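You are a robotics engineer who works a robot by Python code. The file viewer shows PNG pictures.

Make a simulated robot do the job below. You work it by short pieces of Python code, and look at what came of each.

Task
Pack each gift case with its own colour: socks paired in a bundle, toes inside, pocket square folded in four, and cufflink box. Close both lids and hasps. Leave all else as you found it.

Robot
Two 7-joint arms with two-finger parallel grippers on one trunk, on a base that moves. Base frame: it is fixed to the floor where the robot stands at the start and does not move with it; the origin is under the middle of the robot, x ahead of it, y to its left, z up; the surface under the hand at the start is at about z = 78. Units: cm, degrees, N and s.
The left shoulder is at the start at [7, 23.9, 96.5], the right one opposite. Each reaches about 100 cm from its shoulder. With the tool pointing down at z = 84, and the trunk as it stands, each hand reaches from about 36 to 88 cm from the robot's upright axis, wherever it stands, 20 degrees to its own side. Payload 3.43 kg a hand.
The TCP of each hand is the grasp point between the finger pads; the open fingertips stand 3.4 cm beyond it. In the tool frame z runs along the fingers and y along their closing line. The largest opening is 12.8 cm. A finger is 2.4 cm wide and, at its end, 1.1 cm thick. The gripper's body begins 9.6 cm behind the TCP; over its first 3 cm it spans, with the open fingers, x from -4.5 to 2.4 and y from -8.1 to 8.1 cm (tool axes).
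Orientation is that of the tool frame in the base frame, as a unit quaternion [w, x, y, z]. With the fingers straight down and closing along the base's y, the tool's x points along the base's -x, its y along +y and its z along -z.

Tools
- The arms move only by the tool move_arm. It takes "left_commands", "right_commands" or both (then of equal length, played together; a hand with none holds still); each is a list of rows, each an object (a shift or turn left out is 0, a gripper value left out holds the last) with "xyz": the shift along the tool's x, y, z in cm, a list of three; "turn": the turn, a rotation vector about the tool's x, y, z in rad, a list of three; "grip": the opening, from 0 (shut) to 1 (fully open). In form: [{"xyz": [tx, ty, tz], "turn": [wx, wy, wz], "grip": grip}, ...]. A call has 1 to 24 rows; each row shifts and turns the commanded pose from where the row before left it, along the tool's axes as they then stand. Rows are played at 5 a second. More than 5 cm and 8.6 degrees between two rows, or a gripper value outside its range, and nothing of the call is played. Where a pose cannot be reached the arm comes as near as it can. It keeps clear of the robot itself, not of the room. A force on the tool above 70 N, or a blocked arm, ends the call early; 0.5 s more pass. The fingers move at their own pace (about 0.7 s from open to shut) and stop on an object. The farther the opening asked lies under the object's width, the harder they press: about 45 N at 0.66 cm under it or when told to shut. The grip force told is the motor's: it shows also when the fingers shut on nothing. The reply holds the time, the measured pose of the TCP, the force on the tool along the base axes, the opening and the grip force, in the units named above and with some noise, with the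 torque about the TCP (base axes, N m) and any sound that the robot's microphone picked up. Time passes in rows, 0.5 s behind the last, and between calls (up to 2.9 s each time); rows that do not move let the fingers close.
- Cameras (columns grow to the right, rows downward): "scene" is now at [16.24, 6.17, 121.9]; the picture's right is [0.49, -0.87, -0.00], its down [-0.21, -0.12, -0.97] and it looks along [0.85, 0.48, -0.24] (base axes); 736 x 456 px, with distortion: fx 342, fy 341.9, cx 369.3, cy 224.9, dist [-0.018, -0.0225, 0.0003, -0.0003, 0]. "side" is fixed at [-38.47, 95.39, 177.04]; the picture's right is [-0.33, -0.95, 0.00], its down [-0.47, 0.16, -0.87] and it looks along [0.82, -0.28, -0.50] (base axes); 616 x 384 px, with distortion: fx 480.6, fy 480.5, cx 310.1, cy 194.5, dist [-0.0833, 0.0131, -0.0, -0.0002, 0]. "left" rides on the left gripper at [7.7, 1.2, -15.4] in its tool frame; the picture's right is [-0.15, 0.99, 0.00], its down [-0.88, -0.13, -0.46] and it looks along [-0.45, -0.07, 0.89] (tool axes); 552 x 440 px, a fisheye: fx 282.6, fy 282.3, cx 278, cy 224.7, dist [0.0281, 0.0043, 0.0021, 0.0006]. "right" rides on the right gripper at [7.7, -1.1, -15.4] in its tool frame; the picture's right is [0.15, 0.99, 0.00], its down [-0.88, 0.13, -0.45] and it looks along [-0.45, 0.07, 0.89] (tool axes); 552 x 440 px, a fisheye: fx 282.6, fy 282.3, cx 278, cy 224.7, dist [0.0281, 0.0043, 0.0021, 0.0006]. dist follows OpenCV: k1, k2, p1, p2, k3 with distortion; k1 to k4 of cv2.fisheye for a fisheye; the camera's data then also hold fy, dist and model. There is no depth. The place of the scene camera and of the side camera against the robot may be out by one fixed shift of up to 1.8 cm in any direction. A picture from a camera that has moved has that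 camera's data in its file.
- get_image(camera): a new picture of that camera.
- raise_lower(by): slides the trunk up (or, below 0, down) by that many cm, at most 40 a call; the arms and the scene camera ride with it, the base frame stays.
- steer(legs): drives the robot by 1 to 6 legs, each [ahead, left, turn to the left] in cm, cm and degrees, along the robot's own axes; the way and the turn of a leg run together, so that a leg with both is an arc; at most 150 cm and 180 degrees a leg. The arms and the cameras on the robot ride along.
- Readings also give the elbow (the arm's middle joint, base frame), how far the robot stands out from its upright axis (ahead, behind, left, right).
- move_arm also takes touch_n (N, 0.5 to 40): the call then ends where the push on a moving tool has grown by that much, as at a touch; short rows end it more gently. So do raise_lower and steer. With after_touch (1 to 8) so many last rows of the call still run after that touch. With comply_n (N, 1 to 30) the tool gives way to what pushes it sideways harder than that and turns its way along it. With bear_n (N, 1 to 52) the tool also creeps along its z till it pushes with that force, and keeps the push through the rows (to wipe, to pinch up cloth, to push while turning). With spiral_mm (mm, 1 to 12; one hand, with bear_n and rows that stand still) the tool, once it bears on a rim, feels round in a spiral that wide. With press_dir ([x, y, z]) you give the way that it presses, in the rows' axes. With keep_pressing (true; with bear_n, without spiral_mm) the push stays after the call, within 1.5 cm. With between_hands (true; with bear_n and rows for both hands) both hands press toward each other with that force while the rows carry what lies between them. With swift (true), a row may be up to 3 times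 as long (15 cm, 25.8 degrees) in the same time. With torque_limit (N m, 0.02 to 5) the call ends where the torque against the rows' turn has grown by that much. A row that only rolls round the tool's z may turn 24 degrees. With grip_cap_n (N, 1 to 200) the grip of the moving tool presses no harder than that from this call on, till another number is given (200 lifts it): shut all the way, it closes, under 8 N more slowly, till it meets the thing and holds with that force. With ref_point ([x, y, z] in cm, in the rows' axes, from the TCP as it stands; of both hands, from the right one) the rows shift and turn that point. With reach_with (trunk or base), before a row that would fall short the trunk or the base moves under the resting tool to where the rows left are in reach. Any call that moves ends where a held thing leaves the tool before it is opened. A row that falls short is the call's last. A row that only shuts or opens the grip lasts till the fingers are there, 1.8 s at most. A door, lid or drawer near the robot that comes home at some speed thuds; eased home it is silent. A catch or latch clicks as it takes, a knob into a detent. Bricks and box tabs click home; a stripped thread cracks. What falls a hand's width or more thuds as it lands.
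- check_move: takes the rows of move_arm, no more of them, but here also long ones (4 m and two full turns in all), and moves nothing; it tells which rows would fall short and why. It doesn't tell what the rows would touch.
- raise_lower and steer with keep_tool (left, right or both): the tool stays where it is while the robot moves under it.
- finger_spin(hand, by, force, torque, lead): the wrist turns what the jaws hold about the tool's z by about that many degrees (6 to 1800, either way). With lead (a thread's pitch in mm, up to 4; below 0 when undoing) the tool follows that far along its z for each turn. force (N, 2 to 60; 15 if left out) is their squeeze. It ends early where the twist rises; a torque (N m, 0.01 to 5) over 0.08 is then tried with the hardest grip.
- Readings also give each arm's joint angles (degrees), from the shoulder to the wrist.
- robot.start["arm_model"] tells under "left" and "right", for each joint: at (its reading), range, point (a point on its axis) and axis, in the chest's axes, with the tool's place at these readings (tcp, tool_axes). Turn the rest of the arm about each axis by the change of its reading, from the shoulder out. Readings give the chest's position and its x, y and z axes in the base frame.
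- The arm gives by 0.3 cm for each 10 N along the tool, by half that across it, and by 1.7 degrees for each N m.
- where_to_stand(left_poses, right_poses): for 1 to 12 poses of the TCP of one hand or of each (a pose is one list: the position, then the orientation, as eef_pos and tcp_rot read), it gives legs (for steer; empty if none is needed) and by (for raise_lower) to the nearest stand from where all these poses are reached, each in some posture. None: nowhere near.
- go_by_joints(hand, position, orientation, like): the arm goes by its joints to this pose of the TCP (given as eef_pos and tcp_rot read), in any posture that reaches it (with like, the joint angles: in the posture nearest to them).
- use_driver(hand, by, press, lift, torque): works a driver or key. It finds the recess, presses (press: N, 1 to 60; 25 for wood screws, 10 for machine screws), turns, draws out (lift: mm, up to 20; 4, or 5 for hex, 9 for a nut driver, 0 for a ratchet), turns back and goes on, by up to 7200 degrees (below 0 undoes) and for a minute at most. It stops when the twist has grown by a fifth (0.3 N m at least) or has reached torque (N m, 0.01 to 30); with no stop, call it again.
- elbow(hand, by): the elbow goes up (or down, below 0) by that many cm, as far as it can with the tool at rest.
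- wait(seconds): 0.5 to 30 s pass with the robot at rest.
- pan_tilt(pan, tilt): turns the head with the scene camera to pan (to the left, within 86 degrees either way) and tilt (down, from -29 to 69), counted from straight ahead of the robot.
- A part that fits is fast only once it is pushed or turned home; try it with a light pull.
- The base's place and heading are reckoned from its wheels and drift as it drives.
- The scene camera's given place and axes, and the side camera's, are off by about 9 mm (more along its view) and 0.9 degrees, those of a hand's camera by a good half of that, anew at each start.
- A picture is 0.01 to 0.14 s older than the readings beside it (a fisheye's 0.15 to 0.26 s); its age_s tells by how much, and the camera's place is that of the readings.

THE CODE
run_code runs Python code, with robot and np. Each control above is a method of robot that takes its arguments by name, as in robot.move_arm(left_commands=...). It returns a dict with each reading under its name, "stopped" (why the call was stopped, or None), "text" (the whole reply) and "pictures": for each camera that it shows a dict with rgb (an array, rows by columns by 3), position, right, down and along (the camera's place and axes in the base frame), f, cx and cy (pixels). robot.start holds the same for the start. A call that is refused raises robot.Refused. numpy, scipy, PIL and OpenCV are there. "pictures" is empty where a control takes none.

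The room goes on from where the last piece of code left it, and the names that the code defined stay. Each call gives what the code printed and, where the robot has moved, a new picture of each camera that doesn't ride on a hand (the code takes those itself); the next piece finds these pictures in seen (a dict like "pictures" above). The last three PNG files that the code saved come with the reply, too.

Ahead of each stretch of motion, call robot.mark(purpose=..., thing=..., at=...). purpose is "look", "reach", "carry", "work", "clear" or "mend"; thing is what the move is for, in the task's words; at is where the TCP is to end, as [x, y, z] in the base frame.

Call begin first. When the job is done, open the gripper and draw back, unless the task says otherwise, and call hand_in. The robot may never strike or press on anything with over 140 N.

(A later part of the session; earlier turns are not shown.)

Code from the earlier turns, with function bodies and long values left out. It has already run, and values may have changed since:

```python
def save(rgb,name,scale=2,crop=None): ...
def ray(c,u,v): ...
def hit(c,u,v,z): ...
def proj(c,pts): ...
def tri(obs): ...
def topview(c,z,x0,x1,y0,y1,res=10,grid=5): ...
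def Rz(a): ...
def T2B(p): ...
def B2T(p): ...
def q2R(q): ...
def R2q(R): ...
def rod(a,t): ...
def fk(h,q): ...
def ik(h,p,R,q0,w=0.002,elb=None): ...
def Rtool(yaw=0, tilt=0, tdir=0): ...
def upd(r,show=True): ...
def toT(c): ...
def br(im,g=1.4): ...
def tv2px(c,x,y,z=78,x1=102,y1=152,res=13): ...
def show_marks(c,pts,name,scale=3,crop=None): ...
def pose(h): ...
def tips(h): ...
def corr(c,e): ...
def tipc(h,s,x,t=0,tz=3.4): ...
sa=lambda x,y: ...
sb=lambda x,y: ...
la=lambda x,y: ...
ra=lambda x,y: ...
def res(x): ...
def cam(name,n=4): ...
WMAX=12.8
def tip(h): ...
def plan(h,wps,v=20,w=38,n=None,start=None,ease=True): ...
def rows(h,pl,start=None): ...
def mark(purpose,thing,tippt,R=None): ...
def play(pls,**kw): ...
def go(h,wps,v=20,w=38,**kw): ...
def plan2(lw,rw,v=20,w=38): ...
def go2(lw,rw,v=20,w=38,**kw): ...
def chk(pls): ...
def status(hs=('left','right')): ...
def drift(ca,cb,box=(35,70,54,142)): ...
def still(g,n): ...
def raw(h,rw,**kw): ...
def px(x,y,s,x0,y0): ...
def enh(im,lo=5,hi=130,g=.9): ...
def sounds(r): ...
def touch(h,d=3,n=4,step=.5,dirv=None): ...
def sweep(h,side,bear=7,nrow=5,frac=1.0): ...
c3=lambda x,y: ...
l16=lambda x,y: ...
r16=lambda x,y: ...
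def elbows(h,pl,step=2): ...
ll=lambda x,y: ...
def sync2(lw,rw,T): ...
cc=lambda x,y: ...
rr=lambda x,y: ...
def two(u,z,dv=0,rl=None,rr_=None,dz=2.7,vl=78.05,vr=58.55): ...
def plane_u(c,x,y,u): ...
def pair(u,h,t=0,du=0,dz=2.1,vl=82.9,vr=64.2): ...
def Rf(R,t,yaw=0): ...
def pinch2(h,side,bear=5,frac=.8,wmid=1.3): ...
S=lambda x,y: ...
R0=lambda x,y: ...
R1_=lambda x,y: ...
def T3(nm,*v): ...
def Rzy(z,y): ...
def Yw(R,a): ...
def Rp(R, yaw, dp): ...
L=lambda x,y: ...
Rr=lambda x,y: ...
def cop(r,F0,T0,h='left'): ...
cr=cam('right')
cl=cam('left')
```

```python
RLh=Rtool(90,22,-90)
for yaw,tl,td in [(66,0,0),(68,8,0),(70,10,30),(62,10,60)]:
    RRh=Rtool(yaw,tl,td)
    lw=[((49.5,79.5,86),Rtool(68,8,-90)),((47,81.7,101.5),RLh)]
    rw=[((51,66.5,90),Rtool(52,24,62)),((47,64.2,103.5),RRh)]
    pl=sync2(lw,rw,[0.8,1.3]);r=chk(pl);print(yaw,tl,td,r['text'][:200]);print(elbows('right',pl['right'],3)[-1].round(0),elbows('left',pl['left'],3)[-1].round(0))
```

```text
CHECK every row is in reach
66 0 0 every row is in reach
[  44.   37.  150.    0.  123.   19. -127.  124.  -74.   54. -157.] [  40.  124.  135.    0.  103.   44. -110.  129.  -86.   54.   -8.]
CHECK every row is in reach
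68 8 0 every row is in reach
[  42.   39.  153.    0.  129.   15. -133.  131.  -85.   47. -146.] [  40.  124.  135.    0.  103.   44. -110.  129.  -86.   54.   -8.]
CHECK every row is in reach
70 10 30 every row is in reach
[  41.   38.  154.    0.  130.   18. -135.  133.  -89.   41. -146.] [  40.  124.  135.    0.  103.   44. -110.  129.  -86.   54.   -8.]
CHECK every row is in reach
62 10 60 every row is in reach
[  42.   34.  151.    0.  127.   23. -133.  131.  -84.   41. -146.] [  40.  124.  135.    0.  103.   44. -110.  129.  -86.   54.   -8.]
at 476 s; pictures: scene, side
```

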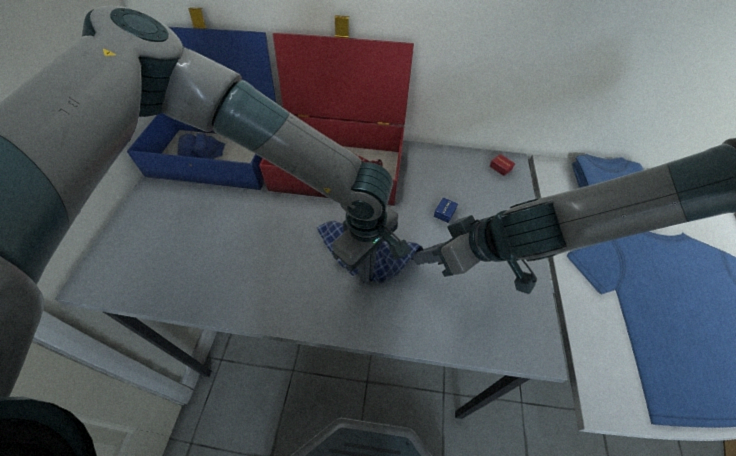

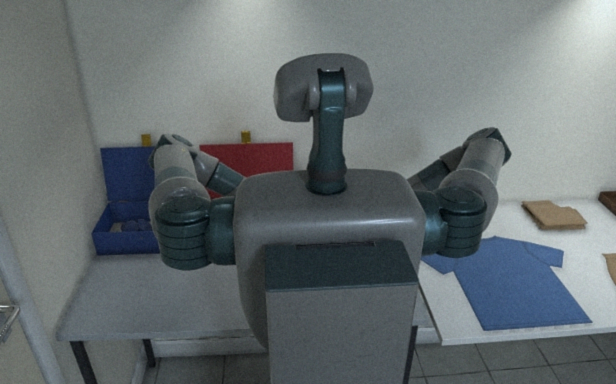

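```python
RRh=Rtool(72,6,0)
lw=[((49.5,79.5,86),Rtool(68,8,-90)),((47,81.5,101.5),RLh)]
rw=[((51,66.5,90),Rtool(53,24,62)),((47,64.3,103.3),RRh)]
pl=sync2(lw,rw,[0.9,1.4]);r=chk(pl)
if 'every row' in r['text']:
    mark('mend','blue pocket square',(47,81.5,101.5),RLh)
    play(pl);status()
cl=cam('left');save(cl['rgb'],'l.png',2);cs=cam('scene');save(cs['rgb'],'s.png',4,(280,130,520,330));cr=cam('right');save(cr['rgb'],'r.png',2)
```

```text
CHECK every row is in reach
left tip [ 46.88  81.59 101.24] z [ 0.   -0.38 -0.93] y [-1. -0. -0.] w 0.17 g 45.2 F [ 0.41  0.42 -0.5 ] elb [ 39.77 123.8  134.7 ] q [ 103   44 -110  130  -87   54   -7]
right tip [ 46.96  64.37 103.3 ] z [ 0.11  0.   -0.99] y [-0.95  0.31 -0.1 ] w 0.17 g 44.6 F [-1.69  1.73 -3.6 ] elb [ 44.1   35.16 147.6 ] q [ 120   22 -122  130  -86   59 -151]
base [ 0.7  72.25] -14.0 chest z 128.42 t 479.3 out [53.0, 30.0, 59.0, 45.0]
at 481 s; pictures: scene, side, l.png, s.png, r.png
```

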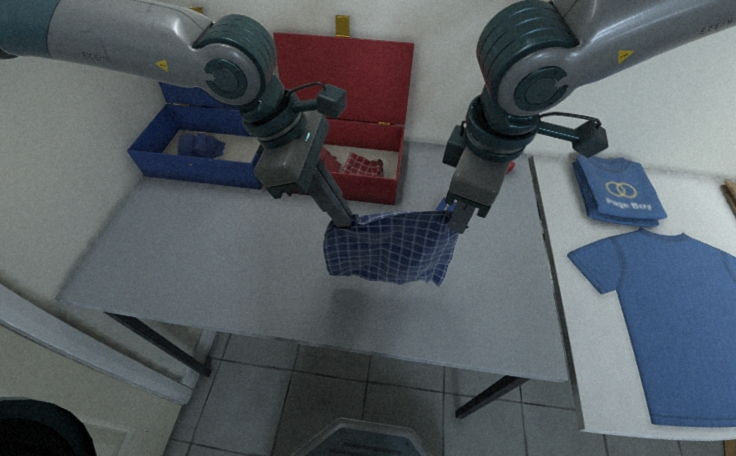

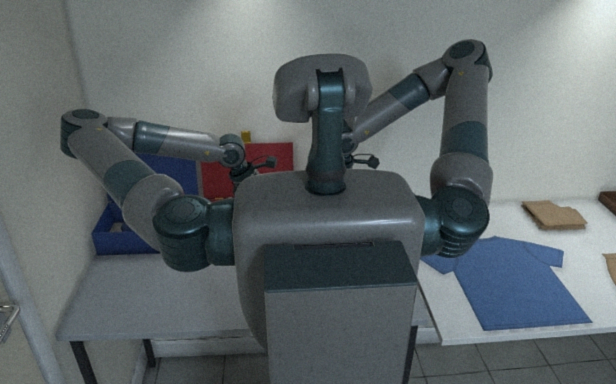

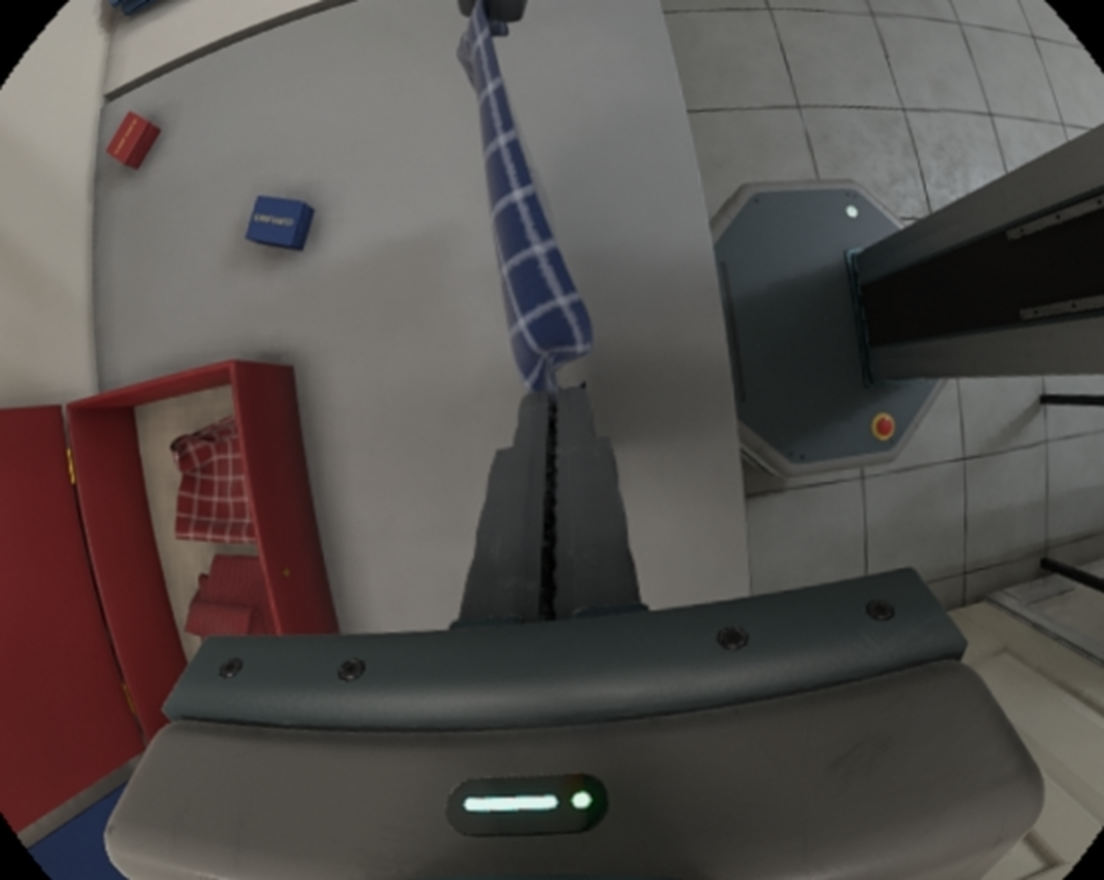

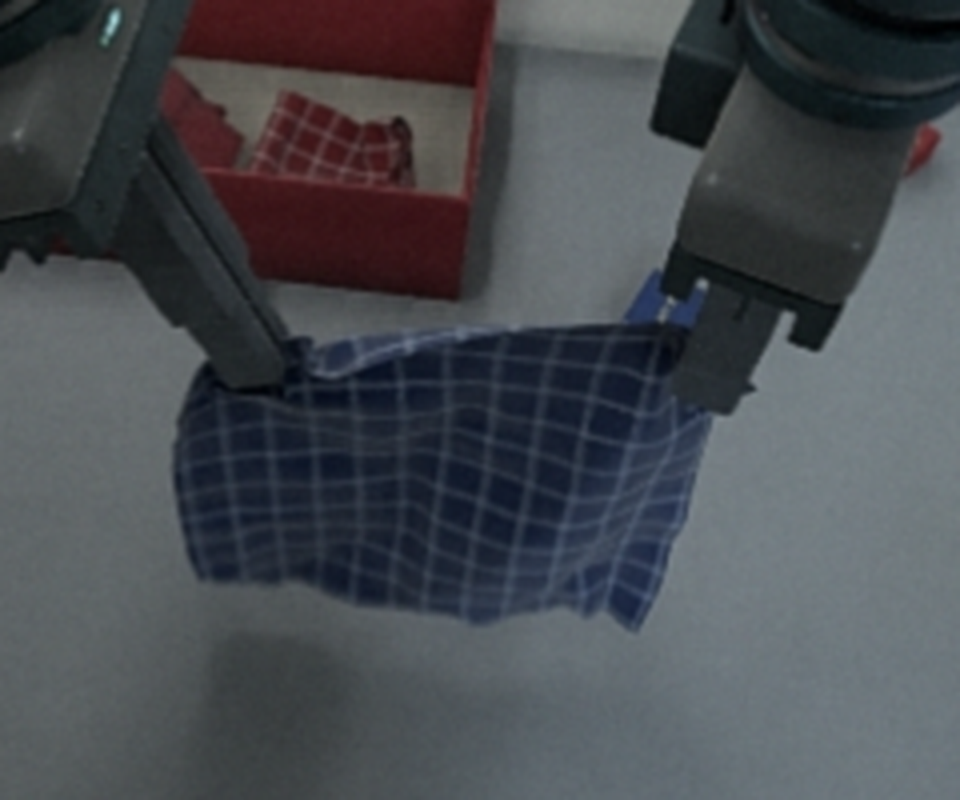

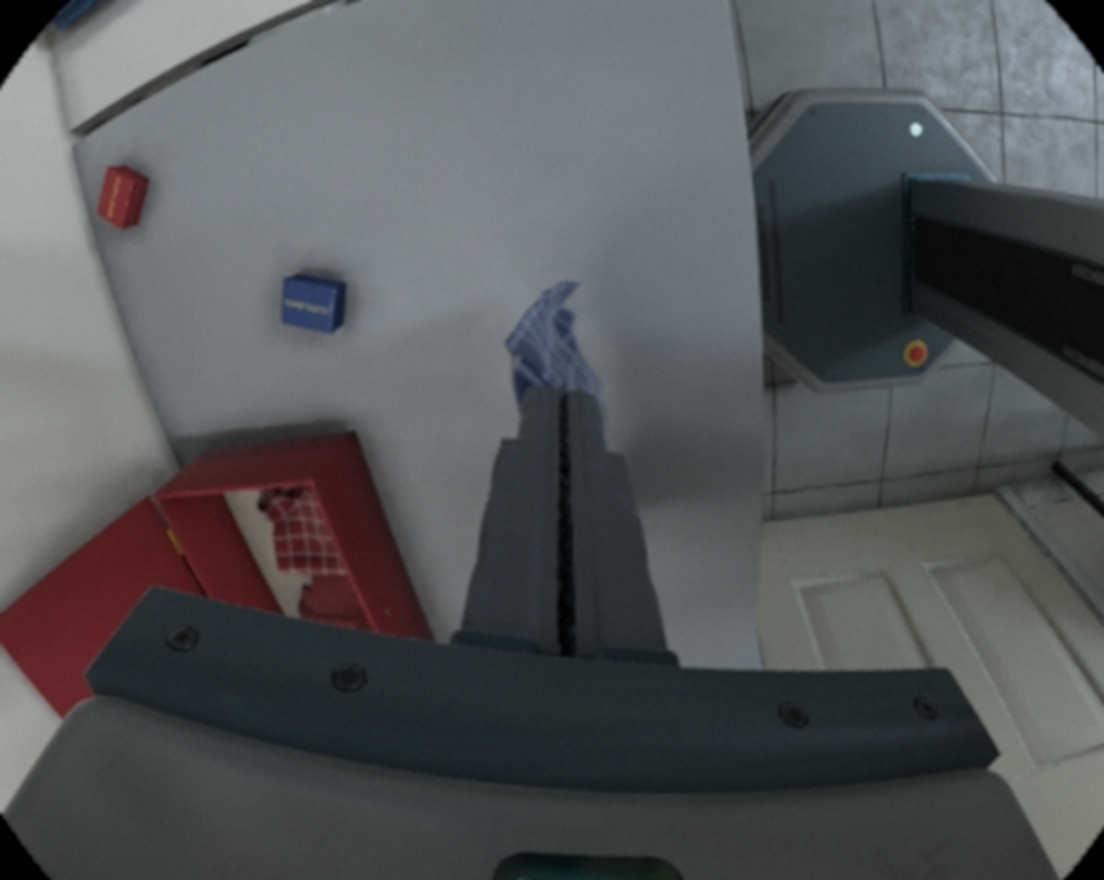

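```python
S=lambda x,y:px(x,y,4,280,130)
def hitu(c,a,u):
    p0=hit(c,*a,80.);p1=hit(c,*a,100.);t=(u-p0[0])/(p1[0]-p0[0]);return p0+t*(p1-p0)
print('BR',tri([(cs,*S(638,630)),(cr,*px(577,285,2,0,0))]))
for n,a in [('BL',(198,578)),('q',(290,582)),('mid',(480,622)),('q3',(565,603)),('BR',(638,630)),('Lside',(175,460)),('Rside',(687,520)),('topR',(660,322)),('topmid',(500,328)),('topL',(310,345))]:
    print(n,hitu(cs,S(*a),46.5),hitu(cs,S(*a),47.5))
```

```text
BR (array([47.55, 63.49, 82.  ]), [0.2942983432367896, 0.2942983432367717])
BL [46.5  85.52 82.74] [47.5  85.89 80.78]
q [46.5  80.78 83.67] [47.5  81.01 81.74]
mid [46.5  71.17 82.17] [47.5  71.1  80.19]
q3 [46.5  67.35 85.35] [47.5  67.15 83.48]
BR [46.5  63.54 83.61] [47.5  63.22 81.68]
Lside [46.5  85.66 93.63] [47.5  86.04 92.02]
Rside [46.5  63.36 94.19] [47.5  63.03 92.6 ]
topR [ 46.5   66.94 106.95] [ 47.5   66.73 105.76]
topmid [ 46.5   72.46 105.53] [ 47.5   72.43 104.3 ]
topL [ 46.5   79.5  103.12] [ 47.5   79.68 101.81]
at 481 s; pictures: none, as the robot has not moved
```

```python
RRh=Rtool(72,4,0)
def seq(lst,**k):
    lw=[];rw=[]
    for a in lst:
        l,r_=pair(*a[:3],dz=a[3] if len(a)>3 else 1.9,vl=81.6,vr=64.3);lw.append(l);rw.append(r_)
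    return lw,rw
lw,rw=seq([(47.3,22.6,0),(50.5,21.0,0),(54.5,19.6,0),(59.5,15.3,0),(63.5,11.3,0)])
pl=sync2(lw,rw,[.5,.5,.6,.8,.8]);r=chk(pl)
print(elbows('right',pl['right'],4).round(0));print(elbows('left',pl['left'],4).round(0))
lw2,rw2=seq([(47.3,22.6,0),(50.5,21.0,0),(54.5,19.6,0),(63.5,11.3,0),(60,9,15),(55,3.5,32,1),(54,2,34,.5)])
pl2=sync2(lw2,rw2,[.3,.3,.3,.9,.6,.7,.3]);r=chk(pl2)
print(elbows('right',pl2['right'],3).round(0));print(elbows('left',pl2['left'],3).round(0))
```

```text
CHECK right hand would fall short: row 14, 15, 16 (row 14: joint 7 at its end (1 is at the shoulder); short by 1.5 cm and 0.0 degrees; another posture of the arm reaches the last pose; with reach_with the robot looks for a place from which the rows are in reach)
[[  45.   35.  147.    0.  119.   22. -122.  129.  -86.   59. -152.]
 [  46.   36.  144.    0.  115.   21. -124.  123.  -86.   58. -157.]
 [  47.   36.  141.    0.  111.   21. -125.  113.  -85.   58. -166.]
 [  49.   36.  135.    0.  101.   21. -119.  102.  -90.   63. -172.]
 [  49.   38.  134.    2.  100.   18. -125.   97.  -90.   56. -172.]
 [  49.   38.  134.    2.  100.   18. -125.   97.  -90.   56. -172.]]
[[  40.  124.  134.    0.  102.   44. -110.  129.  -88.   53.   -8.]
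 [  41.  123.  132.    0.   98.   42. -111.  123.  -88.   52.  -13.]
 [  42.  121.  131.    0.   95.   39. -110.  112.  -84.   52.  -22.]
 [  44.  119.  127.    0.   90.   36. -110.  100.  -82.   51.  -31.]
 [  45.  117.  125.    0.   86.   33. -109.   92.  -80.   50.  -38.]
 [  45.  117.  125.    0.   86.   33. -109.   92.  -80.   50.  -38.]]
CHECK right hand would fall short: row 8, 9 (row 8: joint 7 at its end (1 is at the shoulder); short by 3.0 cm and 0.0 degrees; another posture of the arm reaches the last pose; with reach_with the robot looks for a place from which the rows are in reach)
[[  45.   35.  147.    0.  119.   22. -123.  129.  -86.   59. -152.]
 [  46.   36.  143.    0.  113.   21. -125.  119.  -86.   58. -161.]
 [  48.   35.  135.    0.  101.   22. -118.  103.  -89.   64. -172.]
 [  49.   37.  132.    0.   98.   19. -123.   98.  -94.   58. -172.]
 [  49.   35.  128.    0.   91.   22. -122.  116. -128.   66. -144.]
 [  48.   36.  119.    0.   80.   20. -126.  123. -155.   82. -128.]
 [  48.   37.  118.    0.   78.   20. -127.  123. -159.   84. -126.]]
[[  40.  124.  134.    0.  101.   44. -110.  129.  -88.   53.   -8.]
 [  42.  122.  132.    0.   97.   41. -111.  119.  -87.   52.  -16.]
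 [  44.  119.  128.    0.   91.   36. -110.  102.  -82.   52.  -30.]
 [  45.  118.  125.    0.   86.   34. -111.   95.  -86.   47.  -33.]
 [  41.  122.  119.    0.   75.   41. -104.  113. -126.   48.   -9.]
 [  36.  124.  111.    0.   59.   44. -100.  122. -161.   54.    3.]
 [  33.  124.  108.    0.   52.   44.  -94.  123. -164.   56.   -1.]]
at 481 s; pictures: scene, side
```

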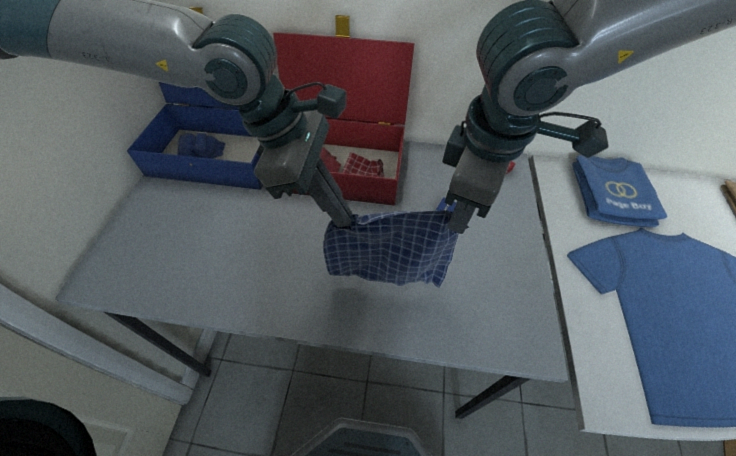

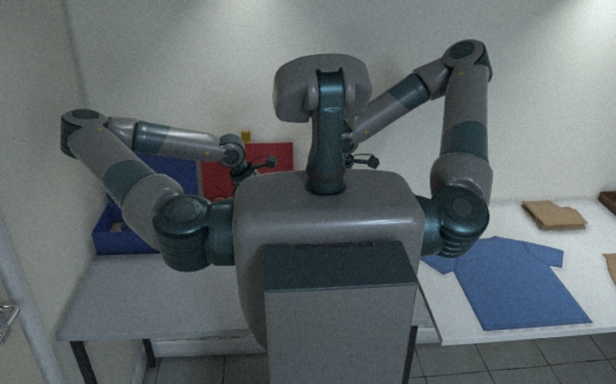

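```python
lw,rw=seq([(47.3,22.6,0),(50.5,21.0,1),(54.5,19.6,4),(59.5,15.4,8),(63.5,11.5,12)])
pl=sync2(lw,rw,[.5,.5,.6,.8,.8]);r=chk(pl)
if 'every row' in r['text']:
    mark('work','blue pocket square',lw[-1][0],lw[-1][1])
    play(pl);status()
cl=cam('left');save(cl['rgb'],'l.png',2);cs=cam('scene');save(cs['rgb'],'s.png',4,(280,130,520,330));cr=cam('right');save(cr['rgb'],'r.png',2)
```

```text
CHECK every row is in reach
left tip [63.51 81.61 87.8 ] z [ 0.19 -0.37 -0.91] y [-0.98 -0.   -0.21] w 0.17 g 44.9 F [0.6  0.88 0.2 ] elb [ 43.64 119.22 126.2 ] q [  88   36 -113  104 -102   42  -21]
right tip [63.6  64.27 89.68] z [ 0.28  0.   -0.96] y [-0.91  0.31 -0.26] w 0.17 g 45.0 F [-1.48  2.51 -3.5 ] elb [ 48.8   38.14 136.3 ] q [ 104   17 -130  106 -106   52 -156]
base [ 0.7  72.25] -14.0 chest z 128.39 t 485.2 out [67.0, 30.0, 55.0, 42.0]
at 485 s; pictures: scene, side, l.png, s.png, r.png
```

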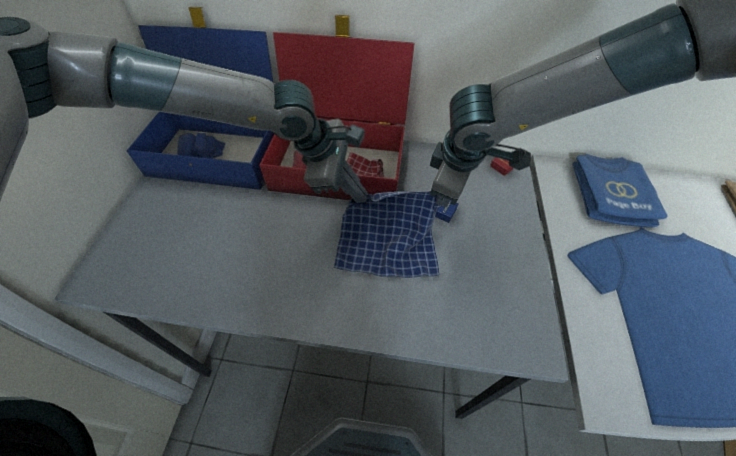

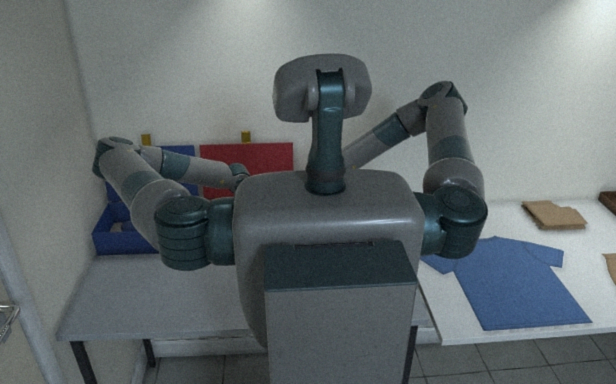

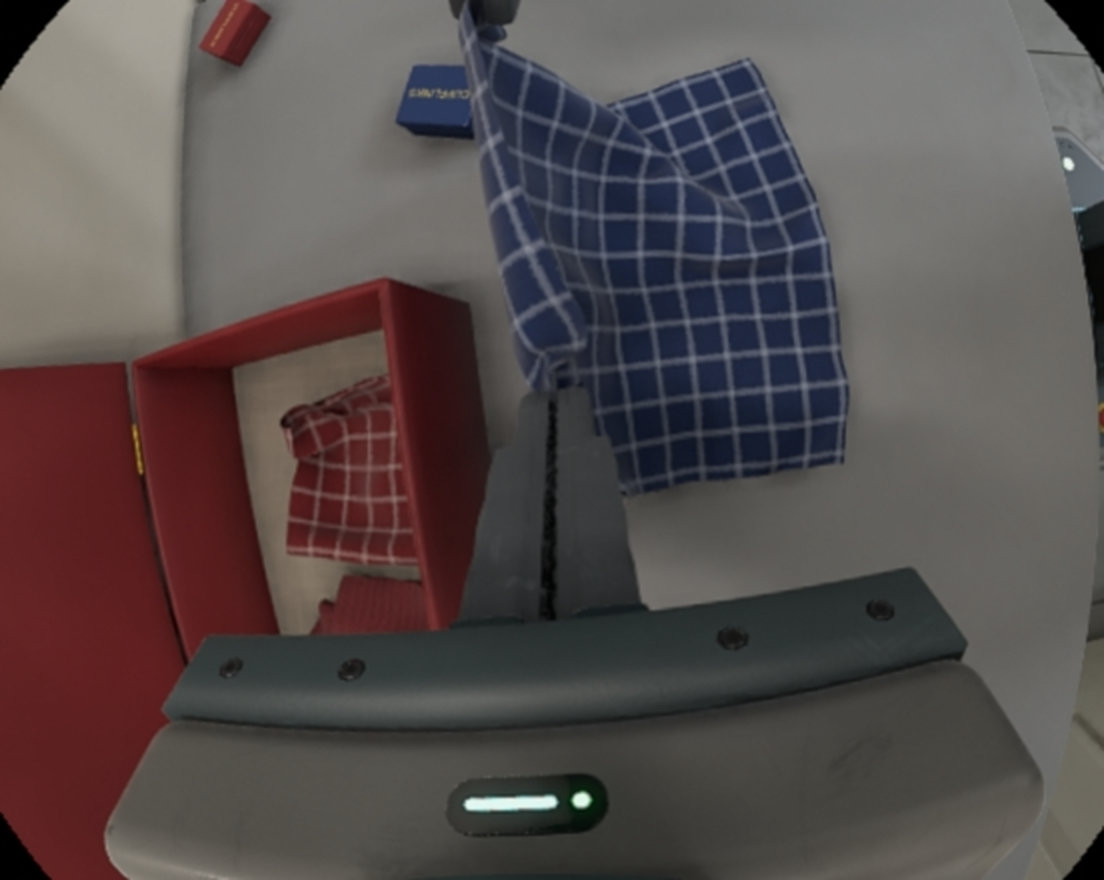

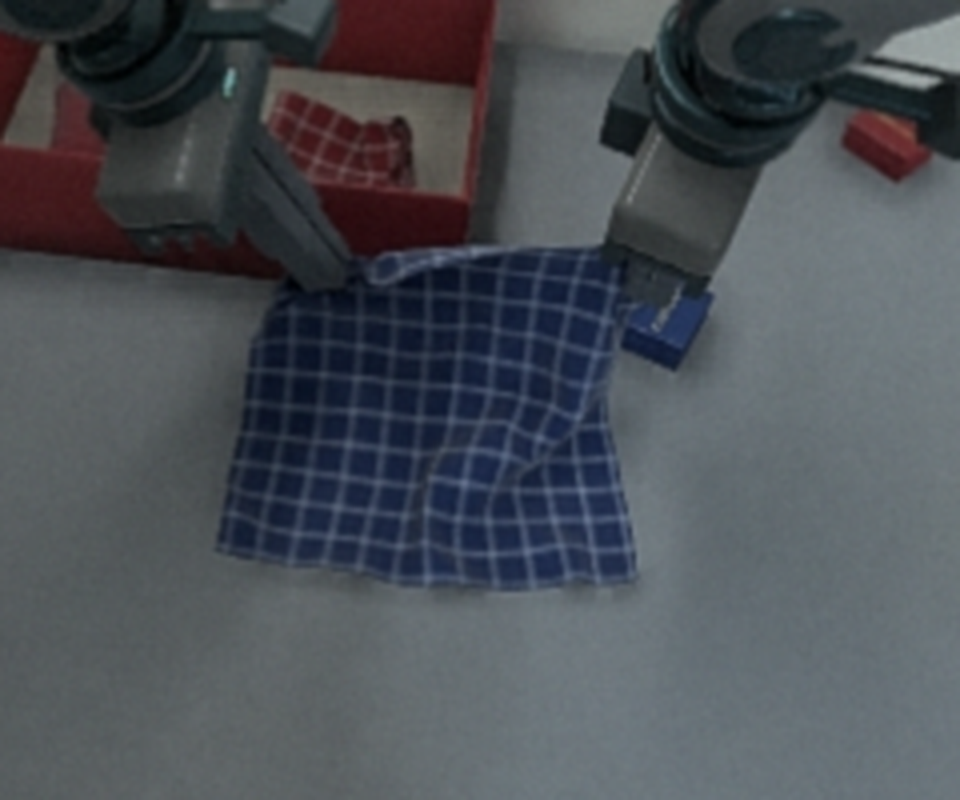

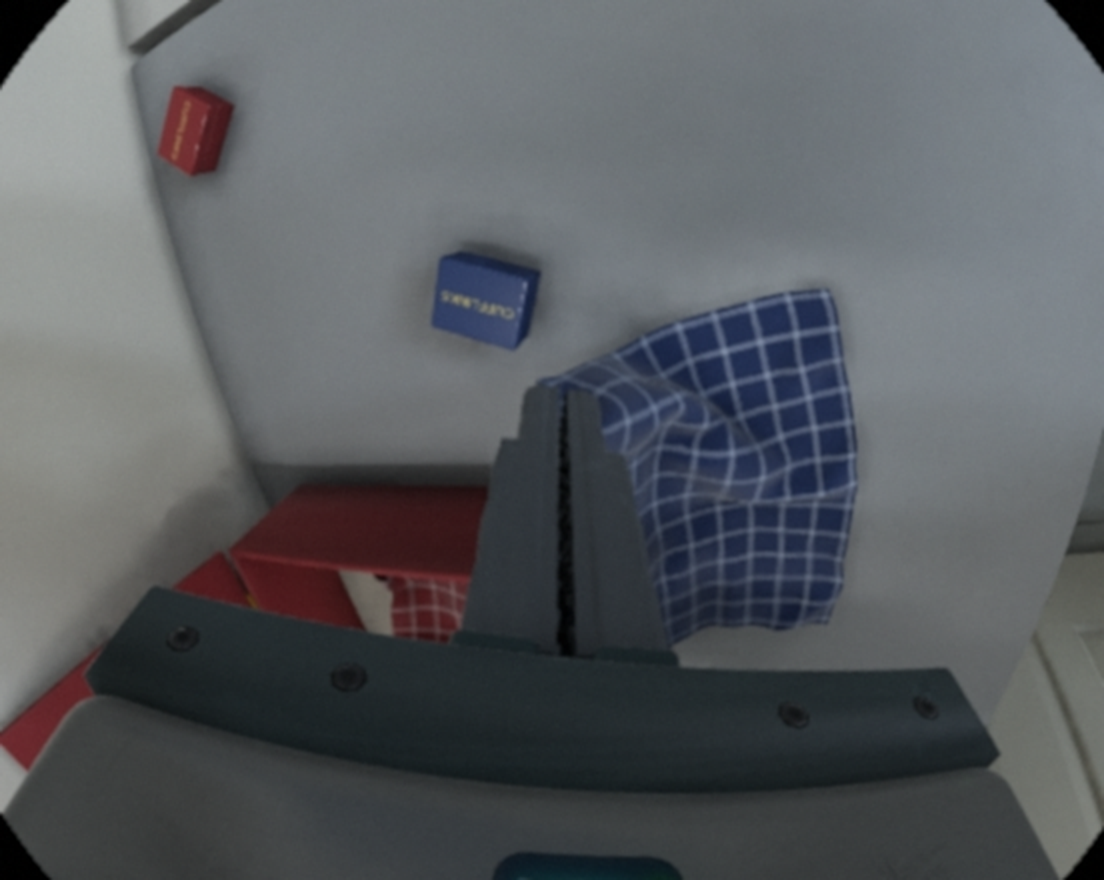

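```python
P2=lambda x,y:px(x,y,2,0,0)
print('BL',tri([(cl,*P2(844,464)),(cs,*S(217,551)),(cr,*P2(830,624))]))
print('BR',tri([(cl,*P2(750,59)),(cs,*S(636,580)),(cr,*P2(830,290))]))
print('left edge',[hit(cl,*P2(*a),78.2).round(1) for a in [(844,464),(770,473),(700,482),(625,495)]])
print('right edge',[hit(cl,*P2(*a),78.2).round(1) for a in [(750,59),(690,76),(612,103)]],[hit(cr,*P2(*a),78.2).round(1) for a in [(830,290),(750,303),(680,322),(612,352)]])
print('hem',[hit(cl,*P2(*a),78.2).round(1) for a in [(790,140),(826,240),(838,320),(849,385)]])
save(topview(cl,78.2,44,72,58,92,30,2),'t.png',1)
```

```text
BL (array([50.95, 85.91, 77.7 ]), [0.1027445565001954, 0.13901850498452398, 0.050353922549855636])
BR (array([52.42, 62.92, 78.11]), [0.011238418498381093, 0.1235270893886508, 0.12079085108294613])
left edge [array([51.1, 85.9, 78.2]), array([55.1, 86. , 78.2]), array([58.8, 86.1, 78.2]), array([63. , 86.5, 78.2])]
right edge [array([52.4, 63. , 78.2]), array([56. , 63.6, 78.2]), array([60.6, 64.4, 78.2])] [array([52.5, 63. , 78.2]), array([56.6, 63.5, 78.2]), array([60.2, 64.3, 78.2]), array([64.1, 65.7, 78.2])]
hem [array([51.4, 68.4, 78.2]), array([50.5, 74.2, 78.2]), array([50.6, 78.4, 78.2]), array([50.4, 81.9, 78.2])]
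at 485 s; pictures: t.png
```

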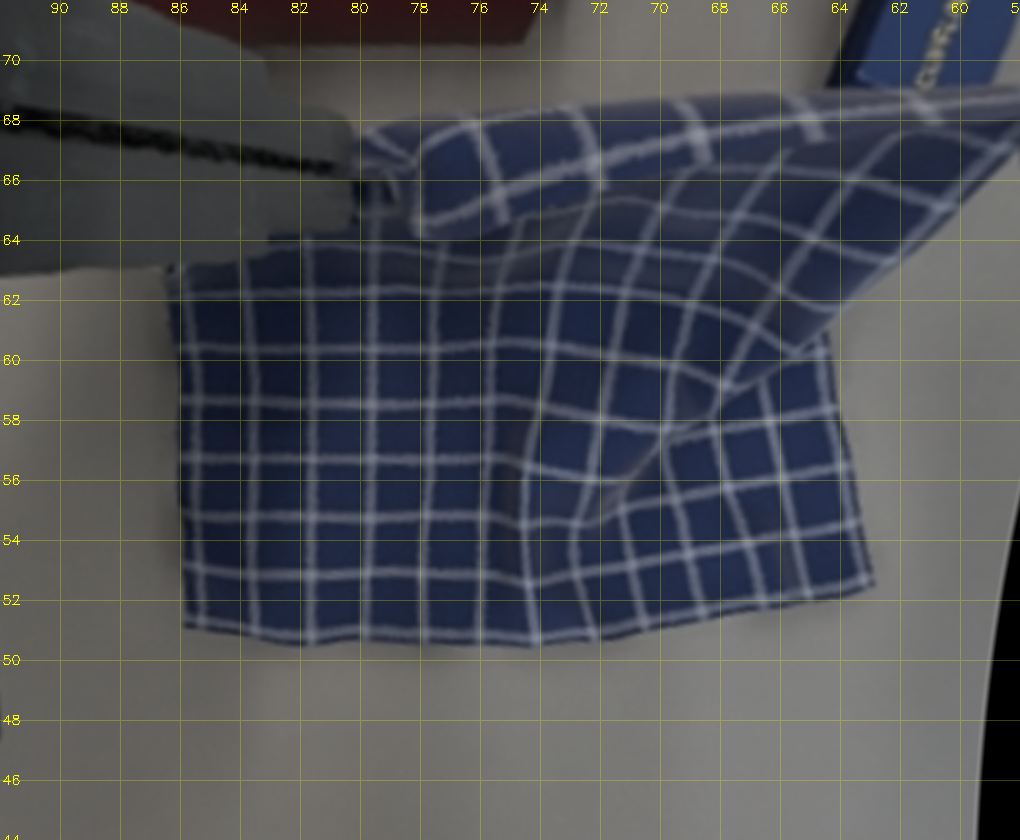

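```python
l,r_=pair(66.3,8.3,17,dz=1.3,vl=80.2,vr=62.8,du=-.6)
pl=sync2([l],[r_],[1.0]);r=chk(pl)
if 'every row' in r['text']:
    mark('work','blue pocket square',l[0],l[1])
    play(pl);status()
cl=cam('left');save(cl['rgb'],'l.png',2);cs=cam('scene');save(cs['rgb'],'s.png',4,(280,130,520,330));cr=cam('right')
save(topview(cl,78.2,44,72,58,92,30,2),'t.png',1)
```

```text
CHECK every row is in reach
left tip [65.75 80.17 85.18] z [ 0.28 -0.38 -0.88] y [-0.95 -0.   -0.3 ] w 0.17 g 45.5 F [0.82 0.42 0.3 ] elb [ 44.3  117.85 123.7 ] q [  85   34 -113  101 -112   39  -16]
right tip [66.27 62.73 86.5 ] z [ 0.35 -0.01 -0.94] y [-0.89  0.31 -0.34] w 0.17 g 45.0 F [-1.45  2.   -3.6 ] elb [ 49.22  37.73 133.6 ] q [ 100   18 -132  103 -116   51 -153]
base [ 0.7  72.25] -14.0 chest z 128.39 t 487.0 out [68.0, 30.0, 54.0, 42.0]
at 487 s; pictures: scene, side, l.png, s.png, t.png
```

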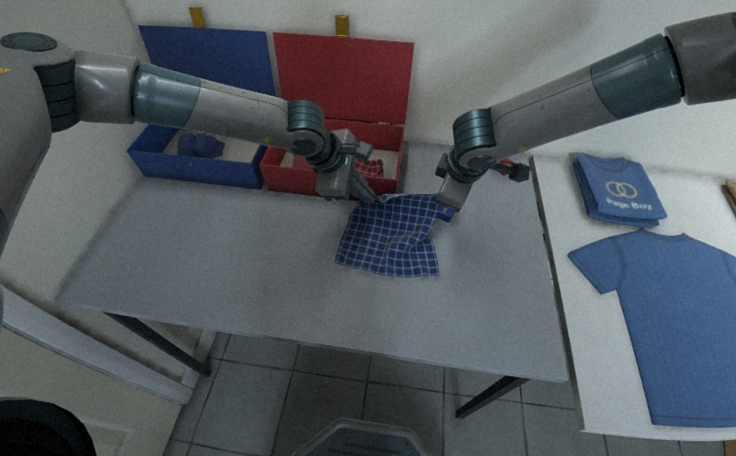

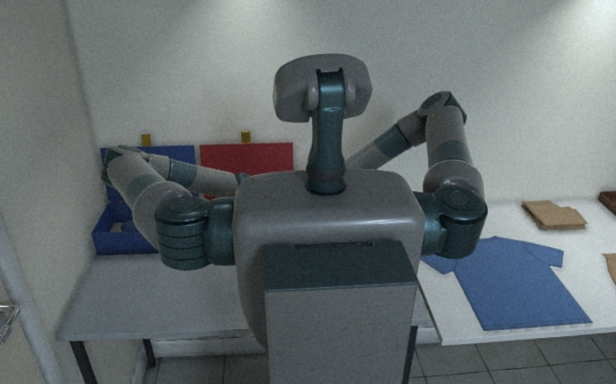

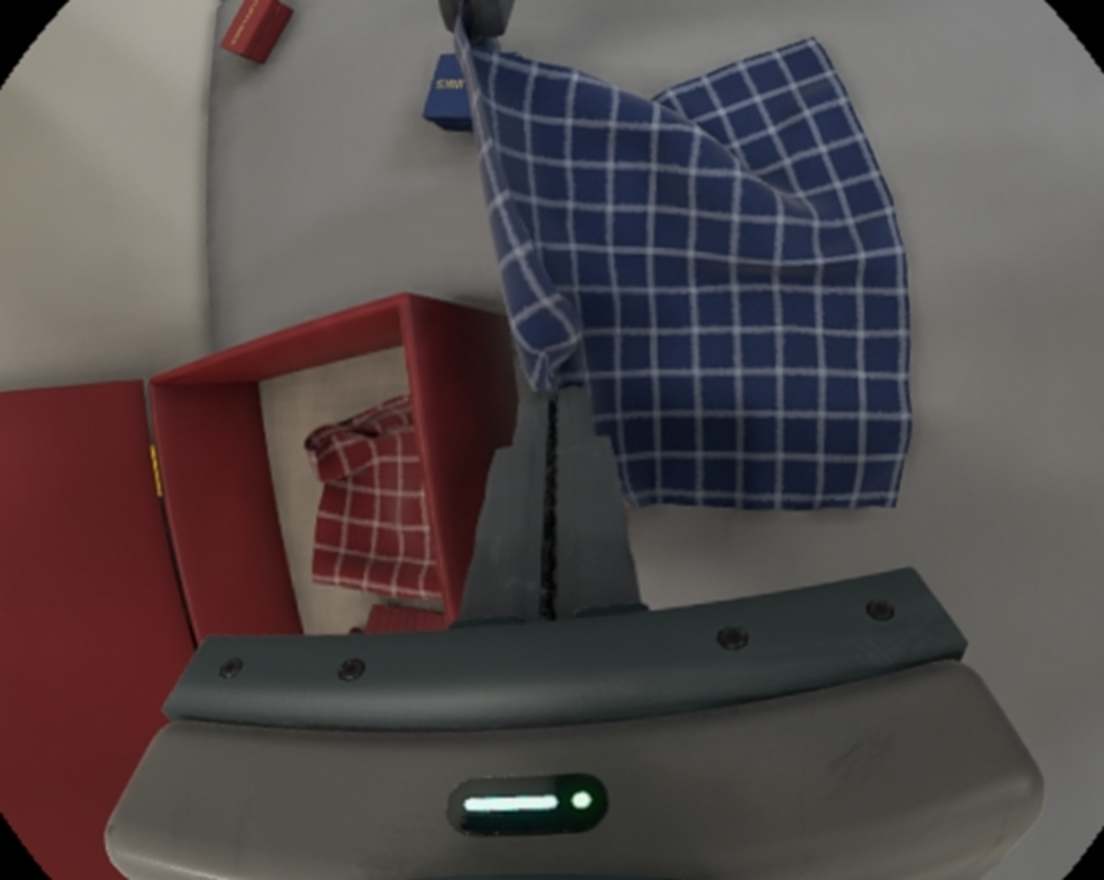

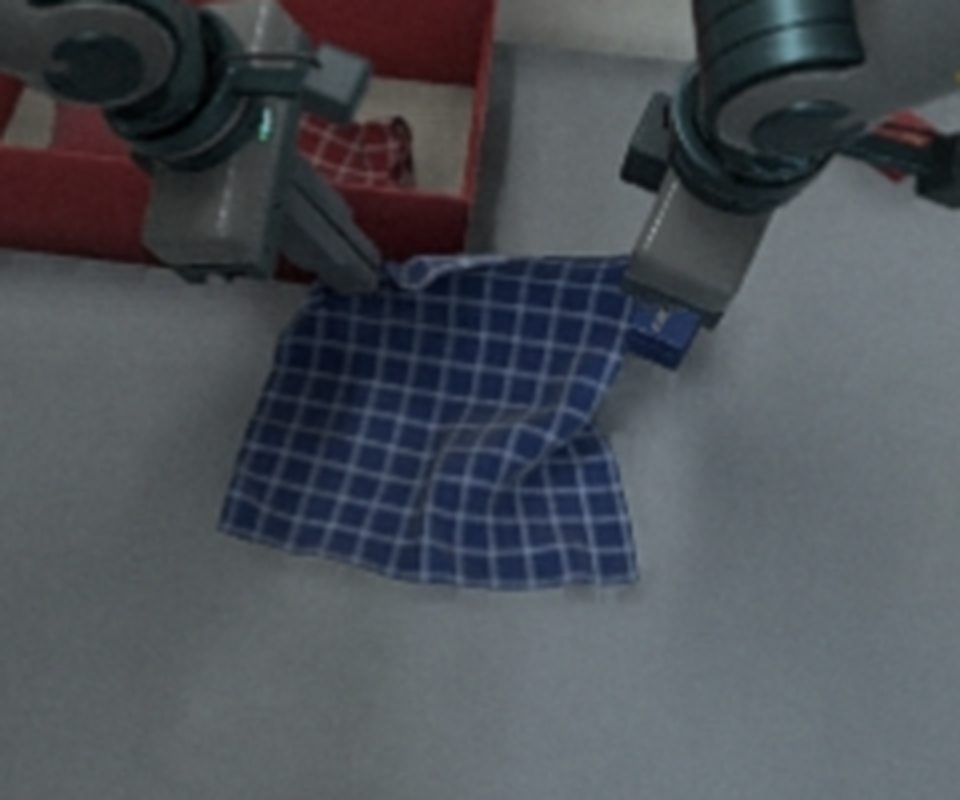

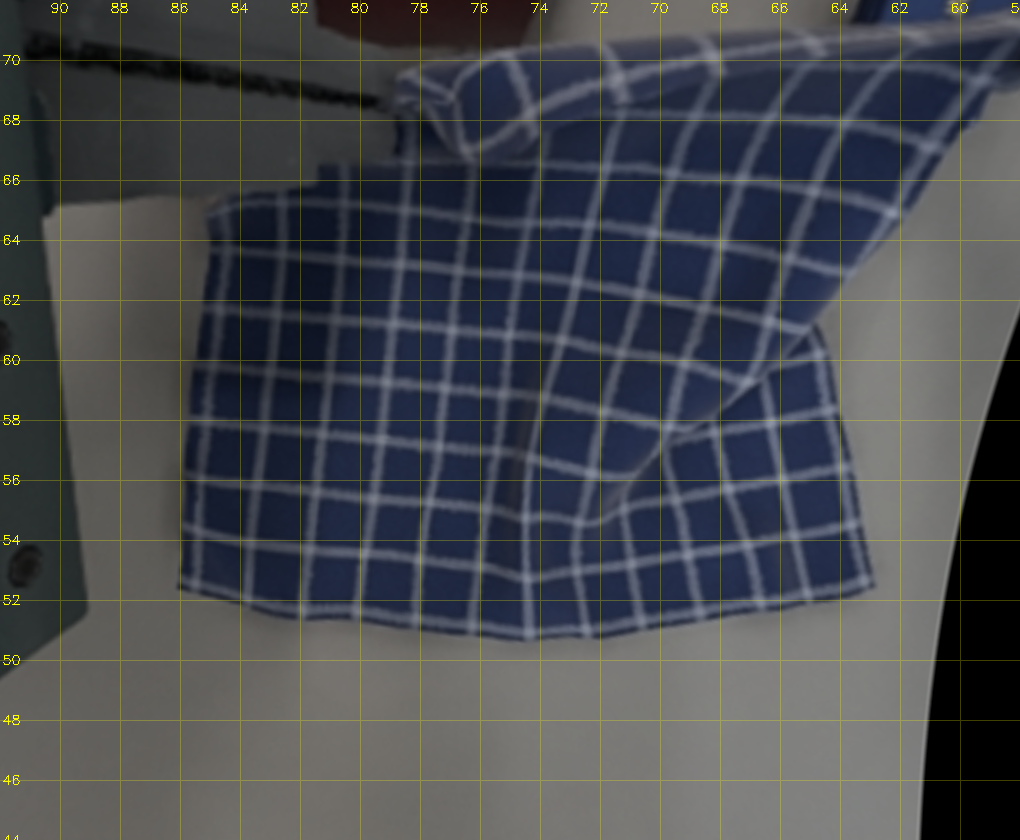

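```python
l,r_=pair(65.5,15.6,12,dz=3.2,vl=83.3,vr=66.0,du=-2.2)
pl=sync2([l],[r_],[1.3]);r=chk(pl)
if 'every row' in r['text']:
    mark('work','blue pocket square',l[0],l[1])
    play(pl);status()
cl=cam('left');save(cl['rgb'],'l.png',2);cs=cam('scene');save(cs['rgb'],'s.png',4,(280,130,520,330));cr=cam('right')
save(topview(cl,78.2,44,72,58,92,30,2),'t.png',1)
```

```text
CHECK every row is in reach
left tip [63.25 83.31 90.59] z [ 0.19 -0.37 -0.91] y [-0.98  0.   -0.21] w 0.17 g 44.6 F [ 0.75  0.3  -0.4 ] elb [ 42.58 120.91 128.  ] q [  91   39 -113  106  -99   44  -23]
right tip [65.44 66.05 93.78] z [ 0.28  0.   -0.96] y [-0.92  0.3  -0.27] w 0.17 g 44.7 F [-1.67  2.05 -3.4 ] elb [ 48.53  39.2  138.8 ] q [ 107   16 -128  103  -99   53 -162]
base [ 0.7  72.25] -14.0 chest z 128.42 t 489.1 out [68.0, 30.0, 57.0, 41.0]
at 489 s; pictures: scene, side, l.png, s.png, t.png
```

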